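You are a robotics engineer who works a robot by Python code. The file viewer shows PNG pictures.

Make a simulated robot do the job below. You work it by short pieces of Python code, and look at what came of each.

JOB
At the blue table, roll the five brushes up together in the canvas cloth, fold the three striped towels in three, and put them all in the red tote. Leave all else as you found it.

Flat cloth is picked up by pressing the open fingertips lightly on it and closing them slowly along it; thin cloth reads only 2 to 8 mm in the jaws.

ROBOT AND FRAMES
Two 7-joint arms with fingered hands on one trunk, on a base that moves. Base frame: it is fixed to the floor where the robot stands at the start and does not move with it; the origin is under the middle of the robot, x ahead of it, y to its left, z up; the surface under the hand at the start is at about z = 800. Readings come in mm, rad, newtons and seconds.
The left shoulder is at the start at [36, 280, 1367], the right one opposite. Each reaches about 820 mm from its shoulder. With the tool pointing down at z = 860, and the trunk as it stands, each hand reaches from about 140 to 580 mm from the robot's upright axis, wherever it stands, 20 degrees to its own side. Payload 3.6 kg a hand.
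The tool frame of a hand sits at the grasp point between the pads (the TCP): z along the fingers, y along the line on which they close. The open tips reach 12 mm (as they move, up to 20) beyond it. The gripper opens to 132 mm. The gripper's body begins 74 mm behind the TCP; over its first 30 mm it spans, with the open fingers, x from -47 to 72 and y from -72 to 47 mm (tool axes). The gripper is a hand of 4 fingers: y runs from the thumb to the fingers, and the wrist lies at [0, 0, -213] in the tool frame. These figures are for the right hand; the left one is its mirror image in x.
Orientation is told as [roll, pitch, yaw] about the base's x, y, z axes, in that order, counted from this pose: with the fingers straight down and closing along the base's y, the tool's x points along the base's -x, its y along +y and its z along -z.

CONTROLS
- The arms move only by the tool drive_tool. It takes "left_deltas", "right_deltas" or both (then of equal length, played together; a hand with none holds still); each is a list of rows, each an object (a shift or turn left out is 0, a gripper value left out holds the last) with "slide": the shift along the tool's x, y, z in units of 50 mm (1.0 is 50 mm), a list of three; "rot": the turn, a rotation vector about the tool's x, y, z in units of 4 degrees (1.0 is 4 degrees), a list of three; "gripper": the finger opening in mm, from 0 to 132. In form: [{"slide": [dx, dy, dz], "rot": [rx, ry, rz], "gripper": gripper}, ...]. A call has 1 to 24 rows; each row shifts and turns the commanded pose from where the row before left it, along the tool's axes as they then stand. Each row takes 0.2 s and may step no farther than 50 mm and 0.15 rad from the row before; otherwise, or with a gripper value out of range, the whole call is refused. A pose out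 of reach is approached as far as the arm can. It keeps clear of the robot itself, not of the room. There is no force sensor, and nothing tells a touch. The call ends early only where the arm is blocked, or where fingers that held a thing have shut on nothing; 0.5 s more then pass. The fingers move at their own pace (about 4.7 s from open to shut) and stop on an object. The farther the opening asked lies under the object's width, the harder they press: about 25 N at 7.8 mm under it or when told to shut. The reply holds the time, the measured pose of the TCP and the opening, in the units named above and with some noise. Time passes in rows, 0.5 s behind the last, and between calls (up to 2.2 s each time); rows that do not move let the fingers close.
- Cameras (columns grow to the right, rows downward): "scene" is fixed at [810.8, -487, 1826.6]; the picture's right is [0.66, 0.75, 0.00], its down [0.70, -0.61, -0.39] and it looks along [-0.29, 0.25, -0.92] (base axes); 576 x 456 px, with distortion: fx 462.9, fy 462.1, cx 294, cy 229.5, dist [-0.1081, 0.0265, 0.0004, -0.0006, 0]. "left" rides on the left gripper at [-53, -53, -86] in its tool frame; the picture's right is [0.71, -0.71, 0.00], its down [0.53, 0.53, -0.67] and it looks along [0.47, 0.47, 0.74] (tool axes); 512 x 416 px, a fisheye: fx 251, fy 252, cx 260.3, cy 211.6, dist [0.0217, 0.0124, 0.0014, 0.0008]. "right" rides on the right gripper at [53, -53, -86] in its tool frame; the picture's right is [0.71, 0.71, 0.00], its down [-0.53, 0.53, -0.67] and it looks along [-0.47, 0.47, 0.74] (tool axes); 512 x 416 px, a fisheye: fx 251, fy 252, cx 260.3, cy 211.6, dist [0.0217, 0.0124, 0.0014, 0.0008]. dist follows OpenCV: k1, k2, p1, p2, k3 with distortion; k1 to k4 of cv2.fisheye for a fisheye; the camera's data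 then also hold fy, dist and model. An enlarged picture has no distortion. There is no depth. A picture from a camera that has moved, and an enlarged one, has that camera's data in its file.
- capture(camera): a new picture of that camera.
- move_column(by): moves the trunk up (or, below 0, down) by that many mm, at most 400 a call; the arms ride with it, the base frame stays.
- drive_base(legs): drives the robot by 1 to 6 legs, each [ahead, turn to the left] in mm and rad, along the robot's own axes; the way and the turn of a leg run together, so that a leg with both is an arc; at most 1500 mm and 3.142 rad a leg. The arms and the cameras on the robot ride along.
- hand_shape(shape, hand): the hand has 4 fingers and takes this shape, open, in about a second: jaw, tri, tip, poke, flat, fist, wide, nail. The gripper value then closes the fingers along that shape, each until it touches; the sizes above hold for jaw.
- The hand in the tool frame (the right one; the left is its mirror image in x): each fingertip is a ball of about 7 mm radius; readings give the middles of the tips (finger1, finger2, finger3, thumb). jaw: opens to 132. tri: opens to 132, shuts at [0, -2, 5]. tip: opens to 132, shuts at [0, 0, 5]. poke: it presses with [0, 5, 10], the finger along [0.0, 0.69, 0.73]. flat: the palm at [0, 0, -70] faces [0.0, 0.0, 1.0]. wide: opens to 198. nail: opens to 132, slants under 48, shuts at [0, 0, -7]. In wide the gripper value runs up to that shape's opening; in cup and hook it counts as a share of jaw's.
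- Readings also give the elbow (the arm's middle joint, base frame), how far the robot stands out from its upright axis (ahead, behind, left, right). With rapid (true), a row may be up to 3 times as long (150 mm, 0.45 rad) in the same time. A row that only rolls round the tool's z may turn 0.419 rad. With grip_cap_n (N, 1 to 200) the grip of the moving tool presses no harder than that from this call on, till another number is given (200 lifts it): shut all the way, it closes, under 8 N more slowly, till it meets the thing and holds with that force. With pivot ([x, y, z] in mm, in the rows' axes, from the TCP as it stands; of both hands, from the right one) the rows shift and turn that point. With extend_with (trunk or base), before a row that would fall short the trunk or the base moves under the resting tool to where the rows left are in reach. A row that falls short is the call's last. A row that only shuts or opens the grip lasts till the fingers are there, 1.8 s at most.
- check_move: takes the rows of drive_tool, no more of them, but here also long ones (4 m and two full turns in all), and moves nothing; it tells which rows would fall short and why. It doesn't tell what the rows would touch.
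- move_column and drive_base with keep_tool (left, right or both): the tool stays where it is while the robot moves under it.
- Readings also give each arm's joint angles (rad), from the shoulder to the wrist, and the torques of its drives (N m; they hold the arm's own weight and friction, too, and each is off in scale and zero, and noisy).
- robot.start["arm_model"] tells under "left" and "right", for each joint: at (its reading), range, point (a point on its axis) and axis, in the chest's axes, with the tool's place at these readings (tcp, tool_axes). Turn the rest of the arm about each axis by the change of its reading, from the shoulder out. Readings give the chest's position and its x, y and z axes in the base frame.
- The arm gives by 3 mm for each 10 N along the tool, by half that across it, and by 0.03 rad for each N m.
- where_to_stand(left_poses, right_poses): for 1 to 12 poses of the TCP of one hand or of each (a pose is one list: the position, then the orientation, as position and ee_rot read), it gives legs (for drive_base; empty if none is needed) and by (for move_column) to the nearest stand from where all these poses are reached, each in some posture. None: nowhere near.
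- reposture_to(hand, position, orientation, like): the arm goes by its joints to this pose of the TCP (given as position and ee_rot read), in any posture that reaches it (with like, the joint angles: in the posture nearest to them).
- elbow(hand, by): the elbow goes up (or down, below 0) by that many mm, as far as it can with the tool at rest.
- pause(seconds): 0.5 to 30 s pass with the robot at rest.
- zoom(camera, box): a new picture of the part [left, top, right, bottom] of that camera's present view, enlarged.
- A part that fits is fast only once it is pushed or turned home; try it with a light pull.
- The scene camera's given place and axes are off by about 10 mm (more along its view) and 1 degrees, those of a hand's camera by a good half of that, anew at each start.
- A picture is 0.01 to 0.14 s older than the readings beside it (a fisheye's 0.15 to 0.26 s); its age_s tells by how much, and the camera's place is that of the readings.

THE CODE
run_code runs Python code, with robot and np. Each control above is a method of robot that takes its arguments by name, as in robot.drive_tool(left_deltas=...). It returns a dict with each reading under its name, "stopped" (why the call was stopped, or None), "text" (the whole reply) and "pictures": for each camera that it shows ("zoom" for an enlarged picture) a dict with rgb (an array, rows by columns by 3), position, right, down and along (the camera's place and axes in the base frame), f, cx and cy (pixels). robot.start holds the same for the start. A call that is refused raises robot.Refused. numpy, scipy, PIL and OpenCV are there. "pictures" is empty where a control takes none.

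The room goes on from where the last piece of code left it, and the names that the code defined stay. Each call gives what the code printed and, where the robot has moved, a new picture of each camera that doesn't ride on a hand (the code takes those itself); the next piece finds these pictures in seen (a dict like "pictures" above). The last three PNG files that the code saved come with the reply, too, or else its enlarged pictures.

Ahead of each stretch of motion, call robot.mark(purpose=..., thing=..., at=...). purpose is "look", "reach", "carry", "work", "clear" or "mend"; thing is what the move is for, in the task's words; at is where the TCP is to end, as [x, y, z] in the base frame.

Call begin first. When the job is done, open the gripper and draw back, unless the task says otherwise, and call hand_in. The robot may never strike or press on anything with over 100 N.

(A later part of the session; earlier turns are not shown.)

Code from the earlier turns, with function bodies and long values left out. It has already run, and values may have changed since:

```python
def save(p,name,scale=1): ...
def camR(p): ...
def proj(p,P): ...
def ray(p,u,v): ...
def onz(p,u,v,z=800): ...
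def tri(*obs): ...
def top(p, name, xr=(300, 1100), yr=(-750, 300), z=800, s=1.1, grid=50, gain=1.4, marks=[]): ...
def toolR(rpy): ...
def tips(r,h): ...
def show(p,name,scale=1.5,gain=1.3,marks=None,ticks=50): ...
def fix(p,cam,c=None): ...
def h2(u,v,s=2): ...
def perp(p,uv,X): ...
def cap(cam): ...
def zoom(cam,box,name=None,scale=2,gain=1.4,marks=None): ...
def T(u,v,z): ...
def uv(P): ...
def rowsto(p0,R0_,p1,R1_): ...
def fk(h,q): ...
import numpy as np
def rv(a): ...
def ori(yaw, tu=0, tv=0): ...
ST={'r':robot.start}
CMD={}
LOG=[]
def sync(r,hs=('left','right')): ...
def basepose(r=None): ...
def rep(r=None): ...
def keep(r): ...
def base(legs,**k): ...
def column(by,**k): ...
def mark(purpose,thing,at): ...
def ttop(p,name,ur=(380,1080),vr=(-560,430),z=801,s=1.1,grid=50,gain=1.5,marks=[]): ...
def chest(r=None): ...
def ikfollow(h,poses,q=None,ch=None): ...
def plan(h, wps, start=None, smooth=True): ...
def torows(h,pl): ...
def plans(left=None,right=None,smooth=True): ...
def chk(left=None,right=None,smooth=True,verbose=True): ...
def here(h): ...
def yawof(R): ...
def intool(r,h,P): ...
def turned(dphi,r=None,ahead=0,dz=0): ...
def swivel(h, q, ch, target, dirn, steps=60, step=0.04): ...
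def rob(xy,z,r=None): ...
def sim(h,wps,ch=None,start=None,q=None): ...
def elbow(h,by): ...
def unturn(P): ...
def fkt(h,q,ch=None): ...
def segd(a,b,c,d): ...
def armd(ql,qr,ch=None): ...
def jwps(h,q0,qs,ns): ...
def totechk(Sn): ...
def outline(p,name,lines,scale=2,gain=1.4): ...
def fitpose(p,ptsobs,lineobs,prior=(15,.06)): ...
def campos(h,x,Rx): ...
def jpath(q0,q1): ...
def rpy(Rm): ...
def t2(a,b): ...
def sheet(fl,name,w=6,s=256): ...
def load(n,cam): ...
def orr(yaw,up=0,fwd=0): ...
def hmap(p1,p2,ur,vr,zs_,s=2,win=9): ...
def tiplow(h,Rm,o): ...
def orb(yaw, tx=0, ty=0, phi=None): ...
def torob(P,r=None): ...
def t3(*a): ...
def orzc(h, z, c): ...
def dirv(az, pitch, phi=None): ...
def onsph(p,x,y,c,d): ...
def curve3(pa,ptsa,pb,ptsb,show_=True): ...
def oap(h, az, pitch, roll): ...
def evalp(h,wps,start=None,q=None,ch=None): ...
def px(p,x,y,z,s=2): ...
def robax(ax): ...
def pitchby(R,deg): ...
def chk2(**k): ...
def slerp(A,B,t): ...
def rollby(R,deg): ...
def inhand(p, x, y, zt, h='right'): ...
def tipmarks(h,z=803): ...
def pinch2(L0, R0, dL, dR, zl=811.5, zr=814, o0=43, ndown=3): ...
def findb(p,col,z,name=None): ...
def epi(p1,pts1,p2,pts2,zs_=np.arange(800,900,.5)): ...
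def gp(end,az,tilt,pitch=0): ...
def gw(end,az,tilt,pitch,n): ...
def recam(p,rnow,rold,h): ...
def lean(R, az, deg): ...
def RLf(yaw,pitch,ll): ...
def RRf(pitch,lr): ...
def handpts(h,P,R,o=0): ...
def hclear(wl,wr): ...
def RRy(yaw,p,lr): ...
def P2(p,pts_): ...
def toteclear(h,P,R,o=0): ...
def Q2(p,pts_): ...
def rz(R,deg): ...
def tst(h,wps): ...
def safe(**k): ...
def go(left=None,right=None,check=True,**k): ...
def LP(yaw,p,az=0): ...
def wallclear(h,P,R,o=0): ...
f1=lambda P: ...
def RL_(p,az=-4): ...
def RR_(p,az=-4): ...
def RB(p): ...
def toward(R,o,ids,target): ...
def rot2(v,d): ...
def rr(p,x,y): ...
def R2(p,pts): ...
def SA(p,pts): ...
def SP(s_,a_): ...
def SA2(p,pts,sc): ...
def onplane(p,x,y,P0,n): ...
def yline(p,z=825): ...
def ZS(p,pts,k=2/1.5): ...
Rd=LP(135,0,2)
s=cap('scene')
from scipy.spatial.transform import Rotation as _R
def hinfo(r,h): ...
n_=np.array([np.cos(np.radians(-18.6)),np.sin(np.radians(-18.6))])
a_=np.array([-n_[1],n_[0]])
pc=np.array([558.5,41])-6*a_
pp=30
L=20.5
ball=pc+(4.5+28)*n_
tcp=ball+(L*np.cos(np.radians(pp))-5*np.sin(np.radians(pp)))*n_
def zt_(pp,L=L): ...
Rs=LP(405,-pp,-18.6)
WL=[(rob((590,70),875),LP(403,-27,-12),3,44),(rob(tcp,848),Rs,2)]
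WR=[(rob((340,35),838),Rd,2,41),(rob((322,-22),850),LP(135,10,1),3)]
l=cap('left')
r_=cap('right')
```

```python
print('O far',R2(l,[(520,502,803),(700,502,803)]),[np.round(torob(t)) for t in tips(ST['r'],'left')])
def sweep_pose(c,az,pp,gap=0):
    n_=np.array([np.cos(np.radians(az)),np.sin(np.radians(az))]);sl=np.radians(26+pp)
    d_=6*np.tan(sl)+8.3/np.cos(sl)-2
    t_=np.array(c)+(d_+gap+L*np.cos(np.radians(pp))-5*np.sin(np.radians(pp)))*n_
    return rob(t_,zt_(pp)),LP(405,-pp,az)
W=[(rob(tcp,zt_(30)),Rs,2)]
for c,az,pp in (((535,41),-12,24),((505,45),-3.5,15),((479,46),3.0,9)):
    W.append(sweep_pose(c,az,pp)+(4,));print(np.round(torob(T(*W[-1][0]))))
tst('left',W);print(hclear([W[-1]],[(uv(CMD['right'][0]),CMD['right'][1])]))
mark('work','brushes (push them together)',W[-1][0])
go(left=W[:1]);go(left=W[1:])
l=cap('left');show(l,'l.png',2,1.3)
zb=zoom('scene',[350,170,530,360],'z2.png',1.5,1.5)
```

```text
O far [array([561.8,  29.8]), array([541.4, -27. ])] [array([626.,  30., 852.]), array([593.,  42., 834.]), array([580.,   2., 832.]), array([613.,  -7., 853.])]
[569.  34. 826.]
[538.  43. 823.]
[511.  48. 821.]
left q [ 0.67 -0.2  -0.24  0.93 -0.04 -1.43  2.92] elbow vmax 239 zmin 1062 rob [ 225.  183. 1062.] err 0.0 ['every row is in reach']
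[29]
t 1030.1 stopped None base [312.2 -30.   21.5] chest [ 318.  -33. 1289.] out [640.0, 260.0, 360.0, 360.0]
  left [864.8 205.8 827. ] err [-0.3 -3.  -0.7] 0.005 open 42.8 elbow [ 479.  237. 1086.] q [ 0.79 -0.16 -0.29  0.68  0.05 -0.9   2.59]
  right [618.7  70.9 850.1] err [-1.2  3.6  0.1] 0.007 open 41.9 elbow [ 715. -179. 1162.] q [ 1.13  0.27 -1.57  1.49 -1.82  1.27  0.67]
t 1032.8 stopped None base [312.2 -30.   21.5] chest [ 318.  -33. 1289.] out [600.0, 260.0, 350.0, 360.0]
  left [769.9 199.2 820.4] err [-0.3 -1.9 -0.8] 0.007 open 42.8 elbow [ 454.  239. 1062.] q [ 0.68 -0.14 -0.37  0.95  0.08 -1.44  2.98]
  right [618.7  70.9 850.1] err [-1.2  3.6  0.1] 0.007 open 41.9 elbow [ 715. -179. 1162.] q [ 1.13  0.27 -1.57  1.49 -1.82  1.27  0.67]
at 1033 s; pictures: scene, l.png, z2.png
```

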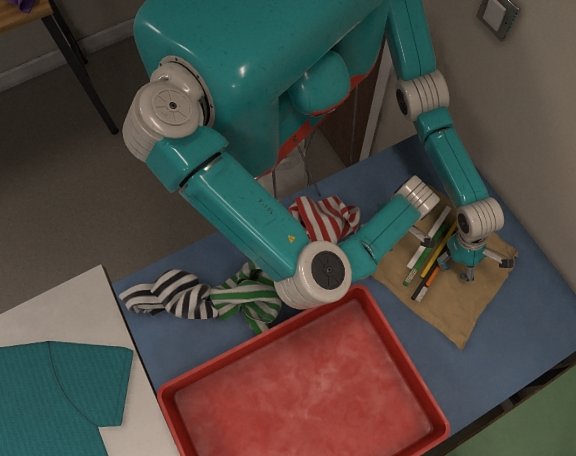

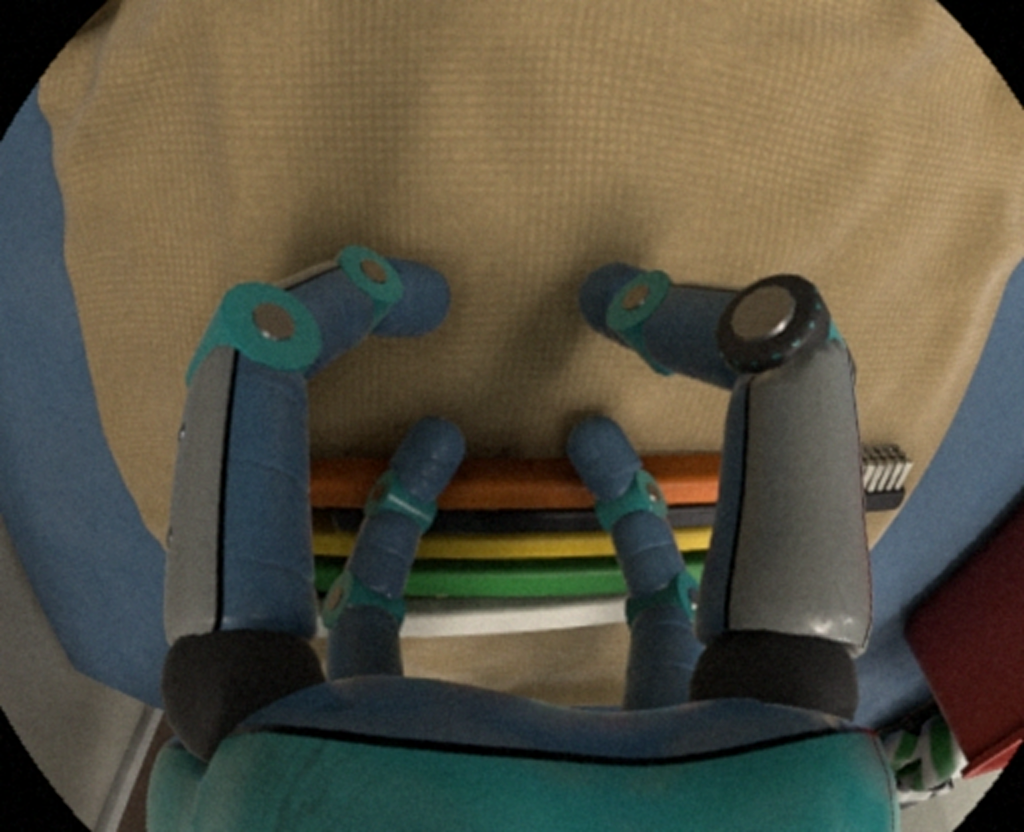

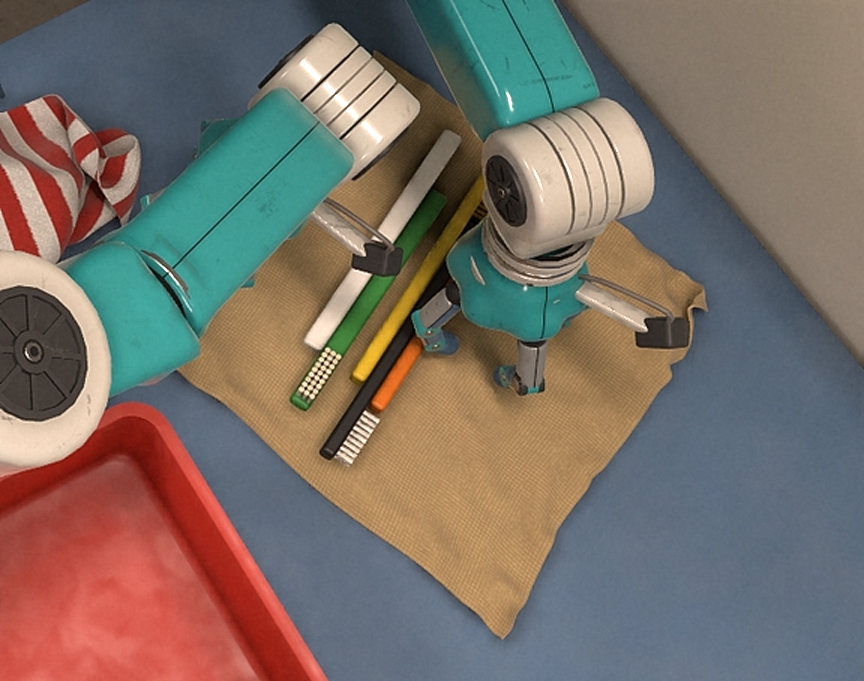

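```python
w=sweep_pose((470.5,48),3.5,9)
go(left=[w+(2,)])
Rn=LP(315,10,2)
WL=[(rob((510,52),835),w[1],2),(rob((470,100),875),LP(395,-6,2),3),(rob((380,135),870),LP(400,3,2),4),(rob((322,122),845),LP(405,10,0),3,40)]
tst('left',WL+[(rob((316,122),817),LP(405,10,0),2)]);print(hclear(WL,[(uv(CMD['right'][0]),CMD['right'][1])]*4))
mark('reach','near edge of the canvas cloth',rob((316,122),816))
go(left=WL)
l=cap('left');show(l,'l.png',2,1.3)
zb=zoom('scene',[350,170,530,360],'z2.png',1.5,1.5)
```

```text
t 1033.5 stopped None base [312.2 -30.1  21.5] chest [ 317.  -33. 1289.] out [590.0, 260.0, 350.0, 360.0]
  left [761.5 198.8 820.9] err [ 0.1 -1.5 -0.3] 0.008 open 42.8 elbow [ 446.  240. 1054.] q [ 0.64 -0.14 -0.38  1.01  0.07 -1.47  2.99]
  right [618.6  70.9 850.1] err [-1.3  3.6  0.1] 0.007 open 41.9 elbow [ 715. -179. 1162.] q [ 1.13  0.27 -1.57  1.49 -1.82  1.27  0.67]
left q [ 0.21  0.07 -0.52  1.67  0.27 -1.94  2.99] elbow vmax 277 zmin 990 rob [114. 282. 990.] err 5.8 ['left hand would fall short: row 12 (row 12: joint 6, 7 at its end (1 is at the shoulder); short by 17.0 mm and 0.052 rad; another posture of the arm reaches the last pose']
[28, 42, 52, 33]
Traceback (most recent call last):
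  File "code448", line 8, in <module>
    go(left=WL)
    ~~^^^^^^^^^
  File "code304", line 7, in go
    assert 'would fall short' not in t_,[l for l in t_.split('\n') if 'short' in l]
           ^^^^^^^^^^^^^^^^^^^^^^^^^^^^
AssertionError: ['left hand would fall short: row 12 (row 12: joint 6, 7 at its end (1 is at the shoulder); short by 12.0 mm and 0.035 rad; another posture of the arm reaches the last pose; with extend_with the robot looks for a place from which the rows are in reach)']
at 1034 s; pictures: scene
```

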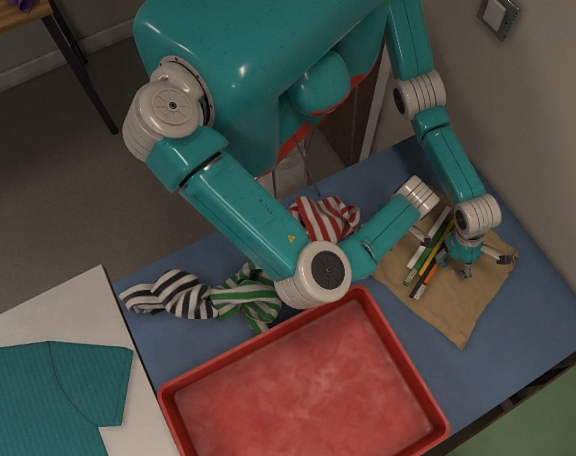

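```python
for y_,az,pe in ((122,-3,9),(128,-4,9),(122,-3,7)):
    WL=[(rob((510,52),835),w[1],2),(rob((470,100),870),LP(395,-7,2),3),(rob((380,132),862),LP(398,-3,1),3),(rob((320,y_),838),LP(405,3,az),3,40)]
    tst('left',WL+[(rob((314,y_),816),LP(405,pe,az),2)])
    tst('left',WL+[(rob((314,y_),816),LP(405,pe,az),2),(rob((340,y_),855),LP(405,2,az),2),(rob((400,y_),882),LP(405,0,az),2),(rob((450,y_),868),LP(405,5,az),2),(rob((485,y_),838),LP(405,12,az),2)])
```

```text
left q [ 0.16  0.01 -0.47  1.68  0.16 -1.95  2.86] elbow vmax 277 zmin 984 rob [ 99. 264. 986.] err 0.0 ['every row is in reach']
left q [ 0.78 -0.03 -0.23  0.83  0.28 -1.74  2.71] elbow vmax 279 zmin 984 rob [ 263.  227. 1083.] err 0.1 ['every row is in reach']
left q [ 0.16  0.02 -0.47  1.69  0.17 -1.95  2.84] elbow vmax 277 zmin 984 rob [ 99. 269. 986.] err 0.0 ['every row is in reach']
left q [ 0.77 -0.02 -0.24  0.84  0.29 -1.74  2.69] elbow vmax 283 zmin 984 rob [ 262.  231. 1082.] err 0.1 ['every row is in reach']
left q [ 0.14  0.02 -0.48  1.71  0.14 -1.93  2.87] elbow vmax 277 zmin 984 rob [ 94. 267. 985.] err 0.0 ['every row is in reach']
left q [ 0.78 -0.03 -0.23  0.83  0.28 -1.74  2.71] elbow vmax 279 zmin 984 rob [ 263.  227. 1083.] err 0.1 ['every row is in reach']
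at 1034 s; pictures: scene
```

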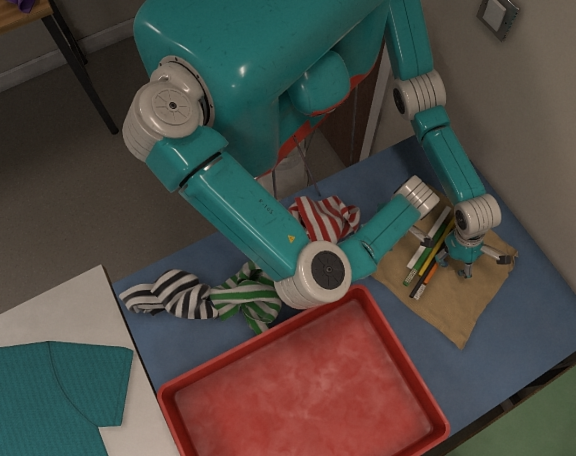

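```python
WL=[(rob((510,52),835),w[1],2),(rob((470,100),870),LP(395,-7,2),3),(rob((380,130),862),LP(398,-3,1),3),(rob((320,122),838),LP(405,3,-3),3,40)]
mark('reach','near edge of the canvas cloth',rob((314,122),816))
go(left=WL)
l=cap('left');show(l,'l.png',2,1.3)
r_=cap('right');show(r_,'r.png',2,1.3)
zb=zoom('scene',[350,170,530,360],'z2.png',1.5,1.5)
```

```text
t 1036.1 stopped None base [312.2 -30.   21.5] chest [ 317.  -33. 1289.] out [440.0, 260.0, 340.0, 360.0]
  left [565.5 200.6 837.3] err [ 0.1  0.1 -0.7] 0.012 open 40.3 elbow [293. 212. 984.] q [ 0.07 -0.11 -0.39  1.81 -0.06 -1.96  2.69]
  right [618.3  70.8 850.2] err [-1.6  3.5  0.2] 0.007 open 41.9 elbow [ 715. -179. 1162.] q [ 1.13  0.27 -1.57  1.5  -1.82  1.27  0.67]
at 1036 s; pictures: scene, l.png, r.png, z2.png
```

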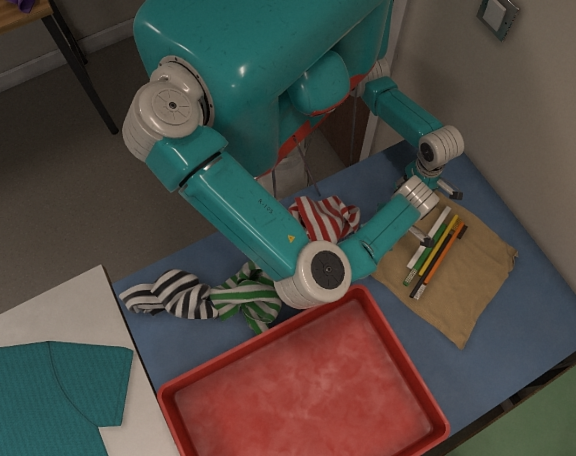

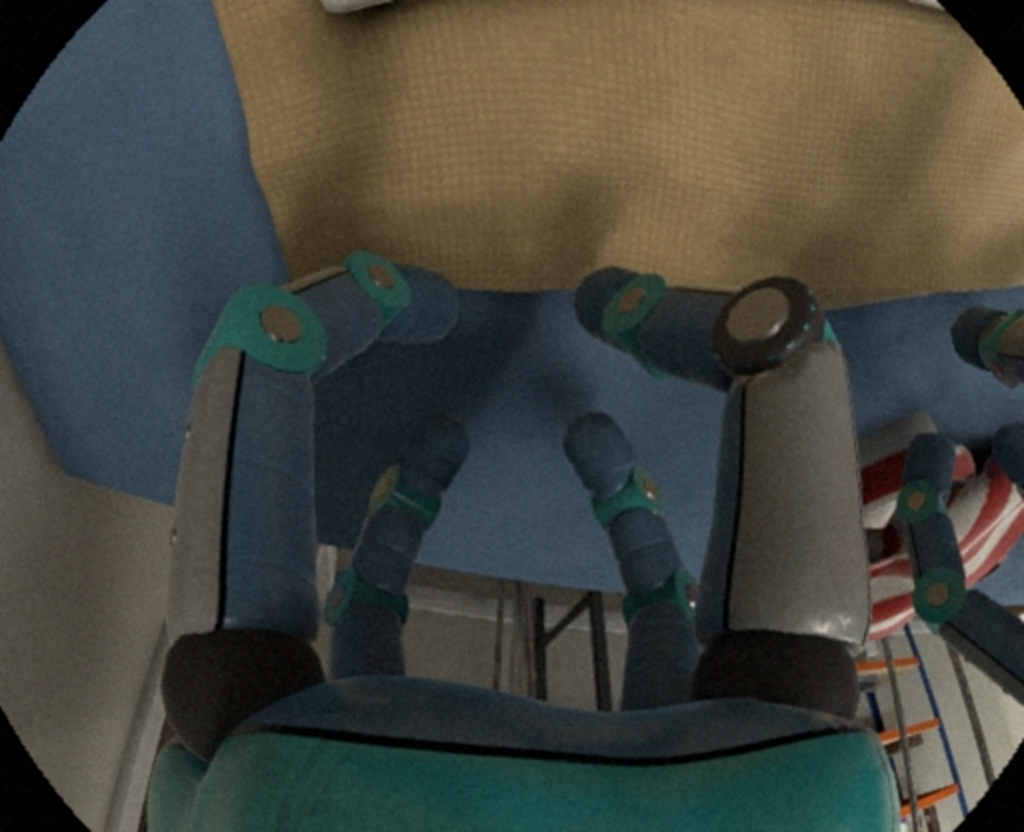

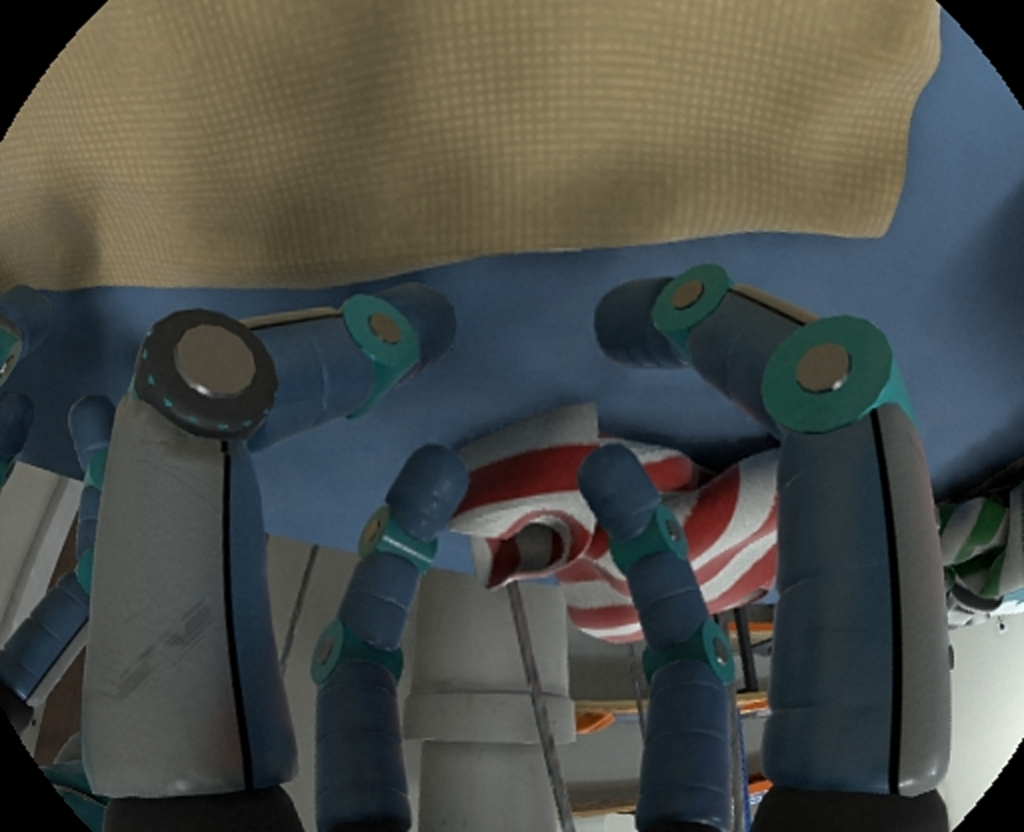

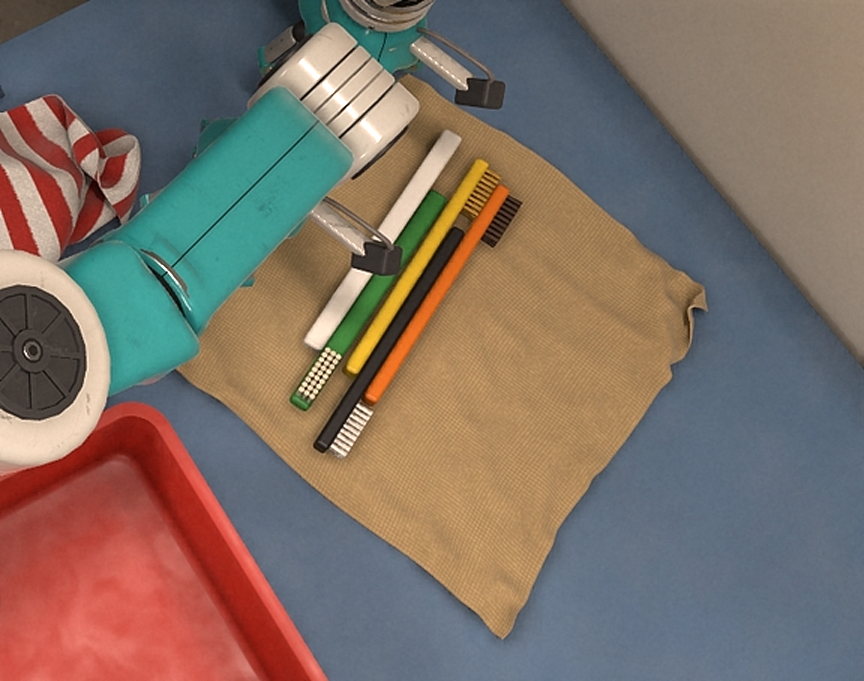

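```python
print('L edge',R2(l,[(470,291,802),(520,292,802),(570,289,802),(690,290,802),(840,308,802),(940,293,802)]),'corner side',R2(l,[(288,275,802),(215,10,802)]),'W head near',R2(l,[(335,13,820)]),torob(np.array(ST['r']['left_position'])))
print('R edge',R2(r_,[(300,287,802),(430,266,802),(520,254,802),(600,248,802),(720,234,802),(885,236,802)]),torob(np.array(ST['r']['right_position'])))
print('scene: W',ZS(zb,[(452,132,824),(312,346,812)]),'G',ZS(zb,[(438,195,811),(298,405,811)]),'Y',ZS(zb,[(482,162,817),(351,372,817)]),'K',ZS(zb,[(458,228,817),(318,448,817)]),'O',ZS(zb,[(503,188,817),(371,400,817)]),'Obr',ZS(zb,[(522,203,815),(495,247,815)]),'Kbr',ZS(zb,[(373,414,815),(345,459,815)]))
print('canvas',ZS(zb,[(178,370,802),(300,472,802),(500,640,802),(560,530,802),(670,380,802),(706,310,803),(530,145,802),(415,78,802)]))
```

```text
L edge [array([327. , 133.6]), array([325.7, 120.5]), array([325.9, 107.2]), array([324.8,  74.3]), array([319.6,  24.3]), array([327. , -14.6])] corner side [array([338. , 183.2]), array([408.7, 182.2])] W head near [array([399. , 148.5])] [320.076 121.957 837.3  ]
R edge [array([319.4,  43.4]), array([324.7,   6.2]), array([328.4, -16.5]), array([331.1, -36.1]), array([338.1, -65.9]), array([ 345.6, -115.1])] [321.752 -18.152 850.2  ]
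scene: W [array([411.3, 152.6]), array([424.7, -36.3])] G [array([429.9, 112.5]), array([440.8, -76. ])] Y [array([440. , 150.3]), array([455. , -36.9])] K [array([454. ,  96.8]), array([467.3, -93.9])] O [array([461.9, 142.6]), array([475.9, -44.6])] Obr [array([478.1, 142.4]), array([481.2, 102.1])] Kbr [array([482.3, -51. ]), array([485., -88.])]
canvas [array([ 364.6, -104.1]), array([ 467.8, -109.5]), array([ 626.2, -118.1]), array([619.2, -33.4]), array([623.5, 101.8]), array([617.4, 161.1]), array([459.3, 192.7]), array([366.5, 185.9])]
at 1036 s; pictures: none, as the robot has not moved
```

```python
Rl=LP(405,9.5,-2)
mark('reach','near edge of the canvas cloth',rob((317.5,120),815.7))
go(left=[(rob((318,120),823),LP(405,7,-2),1),(rob((317.5,120),815.7),Rl,2)])
go(left=[(None,None,1,0)],grip_cap_n=7,check=False)
l=cap('left');show(l,'l.png',2,1.3)
r_=cap('right');show(r_,'r.png',2,1.3)
```

```text
t 1037.1 stopped None base [312.2 -30.1  21.5] chest [ 317.  -33. 1289.] out [440.0, 260.0, 340.0, 360.0]
  left [564.  197.6 816.1] err [ 0.2 -0.2  0.4] 0.006 open 40.3 elbow [309. 209. 988.] q [ 0.12 -0.14 -0.33  1.66 -0.04 -1.97  2.7 ]
  right [618.7  70.7 850.2] err [-1.3  3.4  0.2] 0.007 open 41.9 elbow [ 715. -180. 1162.] q [ 1.13  0.27 -1.57  1.5  -1.82  1.27  0.67]
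t 1039.8 stopped None base [312.2 -30.1  21.5] chest [ 317.  -33. 1289.] out [440.0, 260.0, 340.0, 360.0]
  left [564.1 197.6 816.2] err [ 0.3 -0.2  0.5] 0.006 open 0.0 elbow [309. 209. 987.] q [ 0.12 -0.14 -0.33  1.66 -0.04 -1.97  2.7 ]
  right [618.4  70.8 850.2] err [-1.5  3.4  0.2] 0.007 open 41.9 elbow [ 715. -180. 1162.] q [ 1.13  0.27 -1.57  1.5  -1.82  1.27  0.67]
at 1040 s; pictures: scene, l.png, r.png
```

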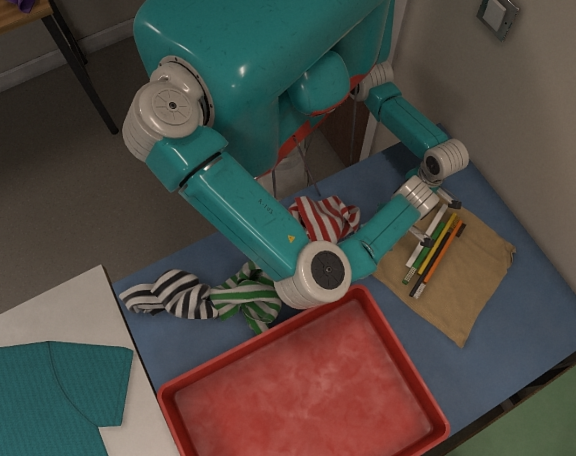

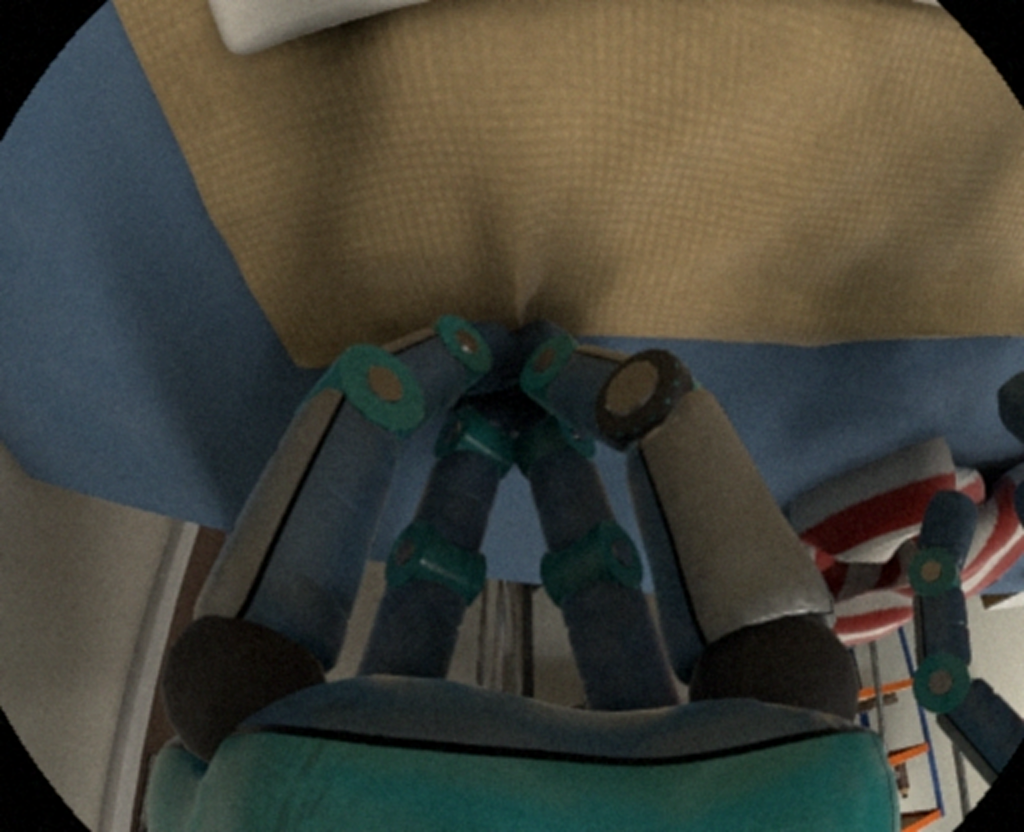

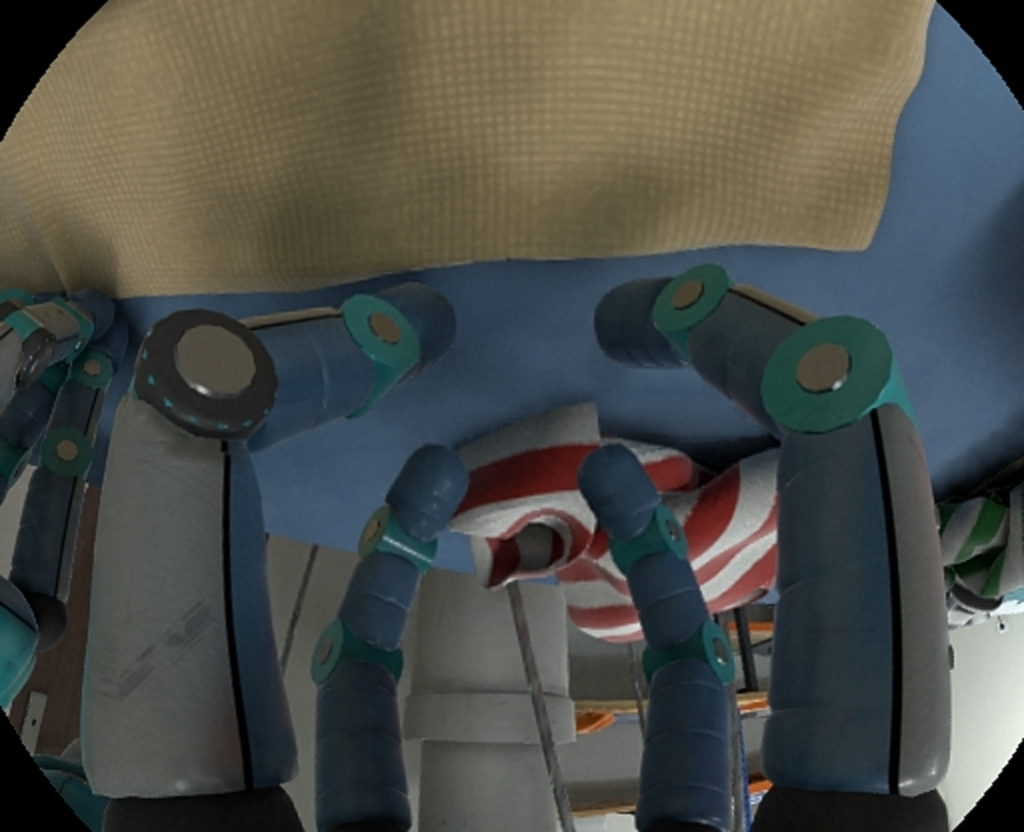

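```python
e=R2(r_,[(450,264,802),(520,258,802),(600,257,802),(680,250,802)]);print(e)
xe=np.interp(-26,[q[1] for q in e[::-1]],[q[0] for q in e[::-1]])
Rr=LP(135,10,4)
pR=(xe-8.5+0.3,-29.5)
mark('reach','near edge of the canvas cloth',rob(pR,817))
go(right=[(rob(pR,826),Rr,1),(rob(pR,817),Rr,2)])
go(left=[(rob((317.5,108),816.5),Rl,7),(None,None,2)],right=[(None,None,7,0),(None,None,2)],grip_cap_n=7,check=False,smooth=False)
mark('work','canvas cloth (fold the near flap over the brushes)',rob((480,-29),822))
go(left=[(rob((321,108),836),LP(405,4,-2),2)],right=[(rob((pR[0]+3,pR[1]),838),LP(135,8,4),2)])
l=cap('left');show(l,'l.png',2,1.3)
r_=cap('right');show(r_,'r.png',2,1.3)
zb=zoom('scene',[350,170,530,360],'z2.png',1.5,1.5)
```

```text
[array([325.4,   1.1]), array([327.3, -16.5]), array([328.5, -36.5]), array([332.3, -56.6])]
t 1040.8 stopped None base [312.2 -30.1  21.5] chest [ 317.  -33. 1289.] out [440.0, 260.0, 340.0, 360.0]
  left [563.8 197.6 816.1] err [-0.  -0.3  0.4] 0.007 open 0.0 elbow [309. 209. 988.] q [ 0.12 -0.14 -0.33  1.66 -0.04 -1.97  2.7 ]
  right [619.2  62.9 819.1] err [-1.3  3.5  2.1] 0.007 open 41.9 elbow [ 707. -181. 1147.] q [ 1.09  0.25 -1.61  1.43 -1.85  1.22  0.58]
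t 1043.0 stopped None base [312.2 -30.1  21.5] chest [ 317.  -33. 1289.] out [440.0, 260.0, 350.0, 360.0]
  left [567.3 186.9 816.1] err [-0.9  0.3 -0.4] 0.005 open 0.0 elbow [313. 203. 989.] q [ 0.12 -0.16 -0.34  1.65 -0.05 -1.96  2.71]
  right [619.3  62.6 819.2] err [-1.3  3.2  2.2] 0.007 open 0.0 elbow [ 707. -181. 1147.] q [ 1.09  0.25 -1.61  1.43 -1.85  1.22  0.58]
t 1043.9 stopped None base [312.2 -30.1  21.5] chest [ 317.  -33. 1289.] out [440.0, 260.0, 340.0, 360.0]
  left [570.3 188.7 835.5] err [-1.2  0.8 -0.5] 0.006 open 0.0 elbow [302. 201. 987.] q [ 0.08 -0.15 -0.39  1.76 -0.09 -1.96  2.72]
  right [621.5  64.2 837.8] err [-1.8  3.7 -0.2] 0.012 open 0.0 elbow [ 715. -184. 1159.] q [ 1.12  0.27 -1.6   1.5  -1.86  1.24  0.64]
at 1044 s; pictures: scene, l.png, r.png, z2.png
```

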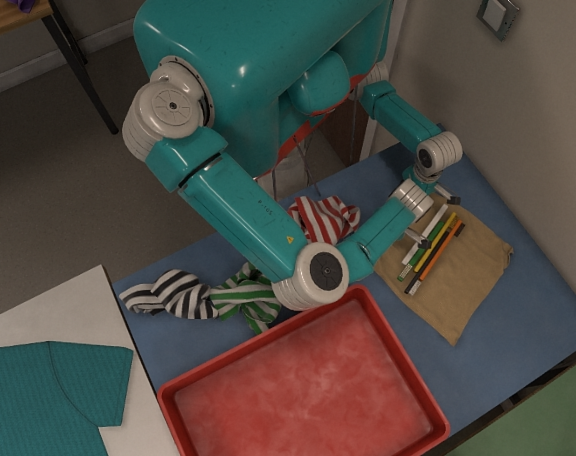

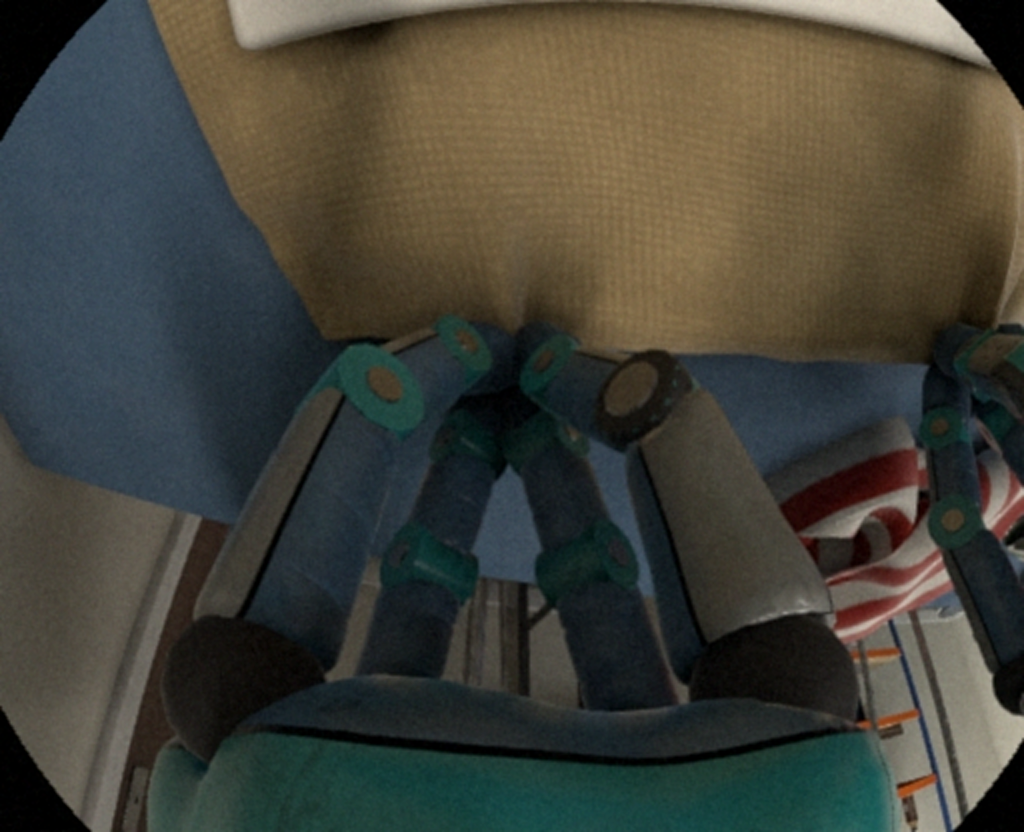

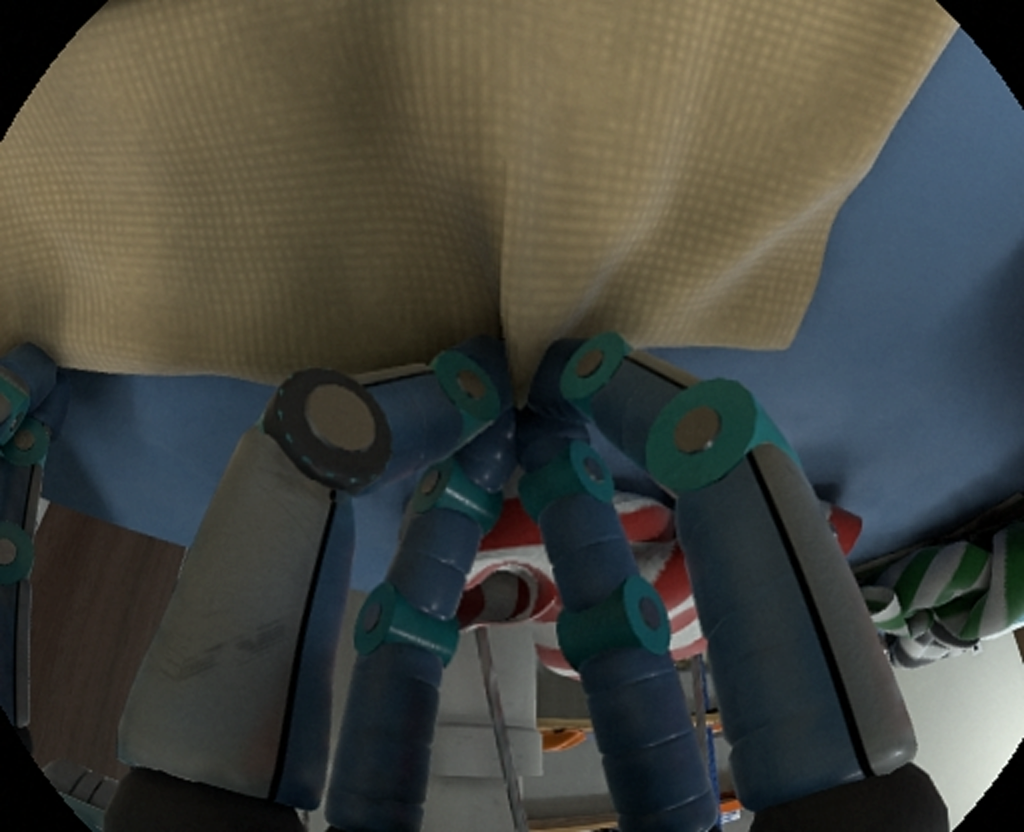

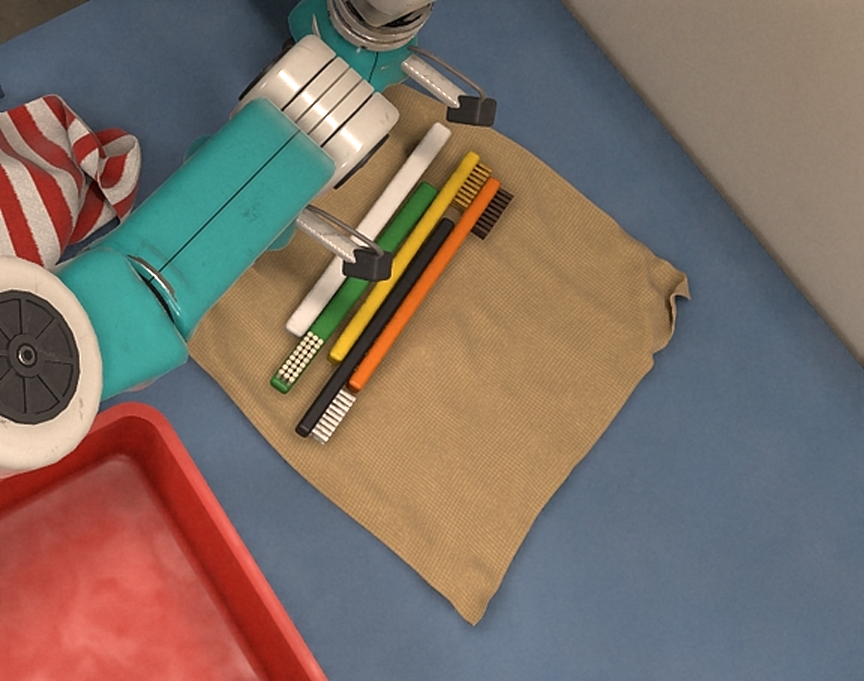

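```python
print('scene: W',ZS(zb,[(443,126,824),(293,331,812)]),'O',ZS(zb,[(494,181,817),(354,388,817)]),'Obr',ZS(zb,[(514,196,815)]),'Kbr',ZS(zb,[(325,444,815)]))
print('canvas',ZS(zb,[(474,627,802),(545,505,802),(652,368,802),(690,298,803),(290,462,802),(530,150,802)]))
print('W near L',R2(l,[(245,48,820),(600,3,813),(990,67,808)]))
WL=[(rob((272,98),833),LP(405,-3,-2),5)];WR=[(rob((275,-40),835),LP(135,2,3),5)]
tst('left',WL);tst('right',WR);print(hclear(WL,WR),toteclear('right',WR[0][0],WR[0][1],0))
```

```text
scene: W [array([404. , 152.6]), array([408.9, -35.6])] O [array([454.2, 143.3]), array([462.7, -44.8])] Obr [array([471.1, 143.5])] Kbr [array([469.4, -87.9])]
canvas [array([ 609.3, -121.7]), array([603.2, -25.3]), array([610. , 101.6]), array([604.7, 161.9]), array([ 458.9, -108.1]), array([461.4, 189.4])]
W near L [array([395.4, 155. ]), array([395.5,  90.5]), array([398.7,  -5.5])]
left q [-0.12 -0.11 -0.56  1.94 -0.19 -1.85  2.77] elbow vmax 197 zmin 981 rob [ 10. 228. 981.] err 0.0 ['every row is in reach']
right q [ 1.09  0.32 -1.69  1.76 -2.1   1.25  0.93] elbow vmax -190 zmin 1152 rob [ 314. -308. 1152.] err 0.0 ['every row is in reach']
[30] 80
at 1044 s; pictures: scene
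```

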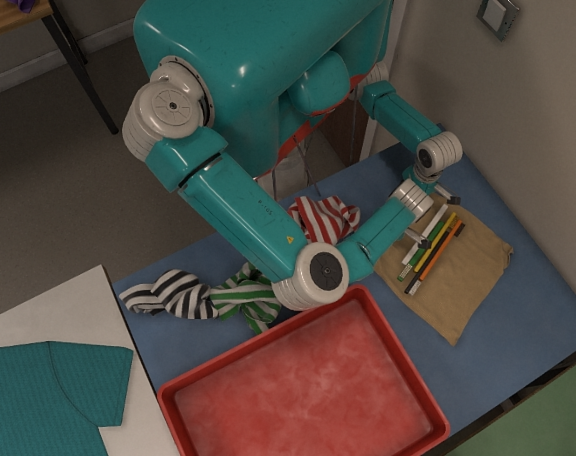

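```python
mark('work','canvas cloth (fold the near flap over the brushes)',rob((416,-40),835))
go(left=WL,right=WR)
zb=zoom('scene',[340,160,520,350],'z2.png',1.5,1.5)
l=cap('left');show(l,'l.png',2,1.3)
print('W near L',R2(l,[(245,48,820),(600,3,813),(990,67,808)]))
```

```text
t 1045.5 stopped None base [312.2 -30.   21.5] chest [ 317.  -33. 1289.] out [380.0, 260.0, 350.0, 360.0]
  left [528.7 161.5 832.7] err [-0.9  0.9 -0.3] 0.008 open 0.0 elbow [236. 176. 984.] q [-0.15 -0.14 -0.53  1.95 -0.22 -1.84  2.72]
  right [581.7  36.7 836. ] err [-1.1  3.4  1. ] 0.014 open 0.0 elbow [ 716. -199. 1152.] q [ 1.09  0.31 -1.68  1.75 -2.08  1.26  0.93]
W near L [array([349.2, 147.7]), array([350. ,  79.2]), array([353.9, -23.7])]
at 1046 s; pictures: scene, z2.png, l.png
```

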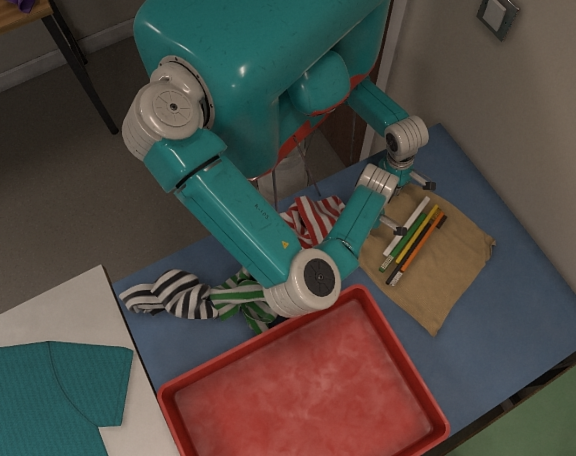

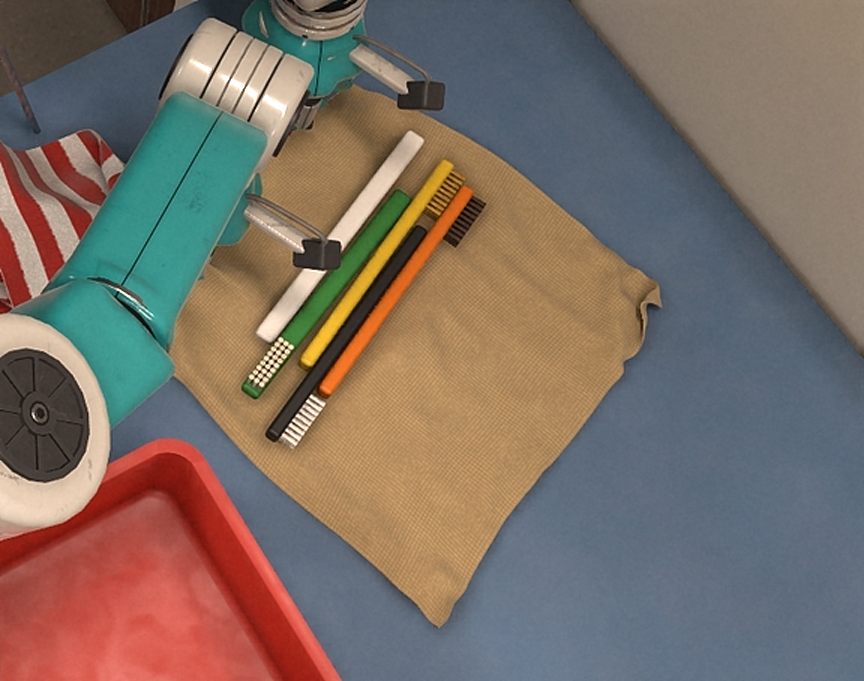

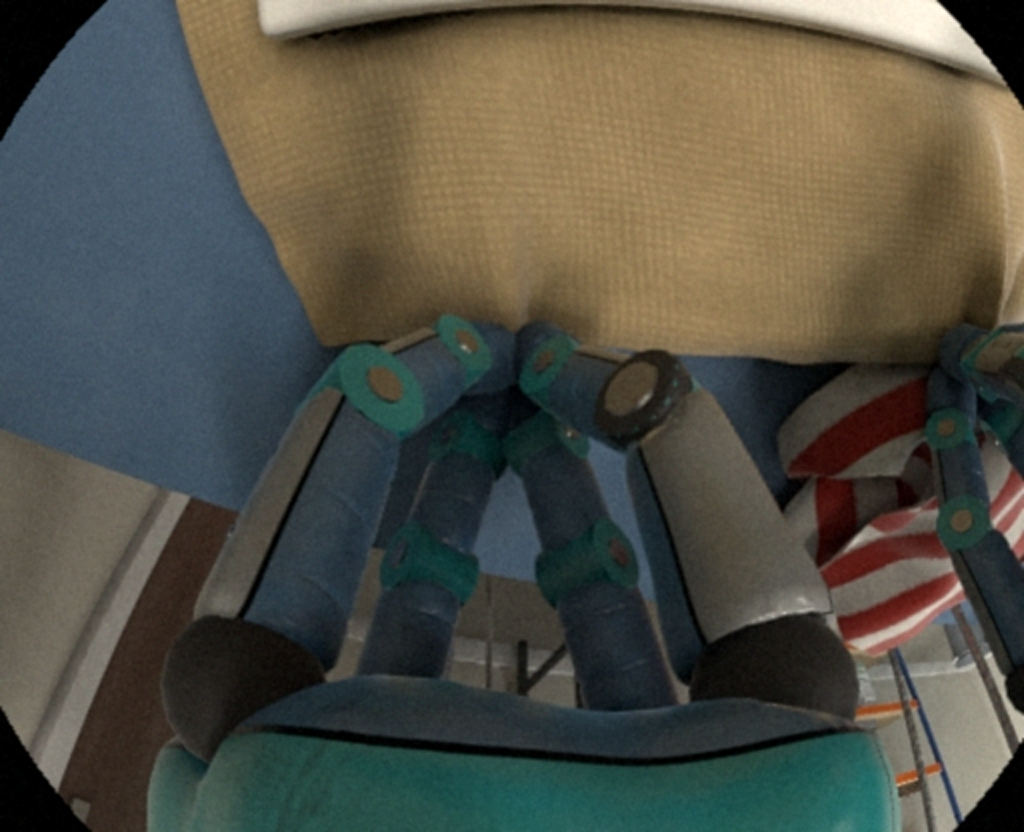

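```python
pl_=[(292,857,-6),(322,877,-6),(350,881,-3),(377,872,2),(395,853,8),(402,837,12)]
pr_=[(294,860,3),(324,881,5),(354,887,8),(386,877,11),(409,854,14),(417,838,15)]
WL=[(rob((x,98),z),LP(405,p_,-2),2) for x,z,p_ in pl_]
WR=[(rob((x,-40),z),LP(135,p_,3),2) for x,z,p_ in pr_]
tst('left',WL);tst('right',WR);print(hclear(WL,WR),[toteclear('right',w_[0],w_[1],30) for w_ in WR])
go(left=WL,right=WR)
zb=zoom('scene',[340,160,520,350],'z2.png',1.5,1.5)
l=cap('left');show(l,'l.png',2,1.3)
r_=cap('right');show(r_,'r.png',2,1.3)
```

```text
left q [ 0.45 -0.23 -0.13  1.29 -0.06 -1.94  2.66] elbow vmax 211 zmin 984 rob [ 173.  191. 1026.] err 0.0 ['every row is in reach']
right q [ 1.15  0.16 -1.5   0.94 -1.61  1.32  0.15] elbow vmax -147 zmin 1161 rob [ 319. -251. 1164.] err 0.0 ['every row is in reach']
[33, 34, 34, 32, 29, 26] [68, 68, 77, 65, 64, 67]
t 1049.1 stopped None base [312.2 -30.1  21.5] chest [ 317.  -33. 1290.] out [540.0, 260.0, 350.0, 350.0]
  left [650.1 207.7 836.1] err [-0.5 -0.5 -0.9] 0.010 open 0.0 elbow [ 404.  246. 1024.] q [ 0.47 -0.1  -0.3   1.3   0.16 -1.94  2.8 ]
  right [714.1  88.6 837.6] err [-0.8  3.3 -0.4] 0.006 open 0.0 elbow [ 699. -144. 1163.] q [ 1.16  0.15 -1.49  0.93 -1.61  1.33  0.15]
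at 1049 s; pictures: scene, z2.png, l.png, r.png
```

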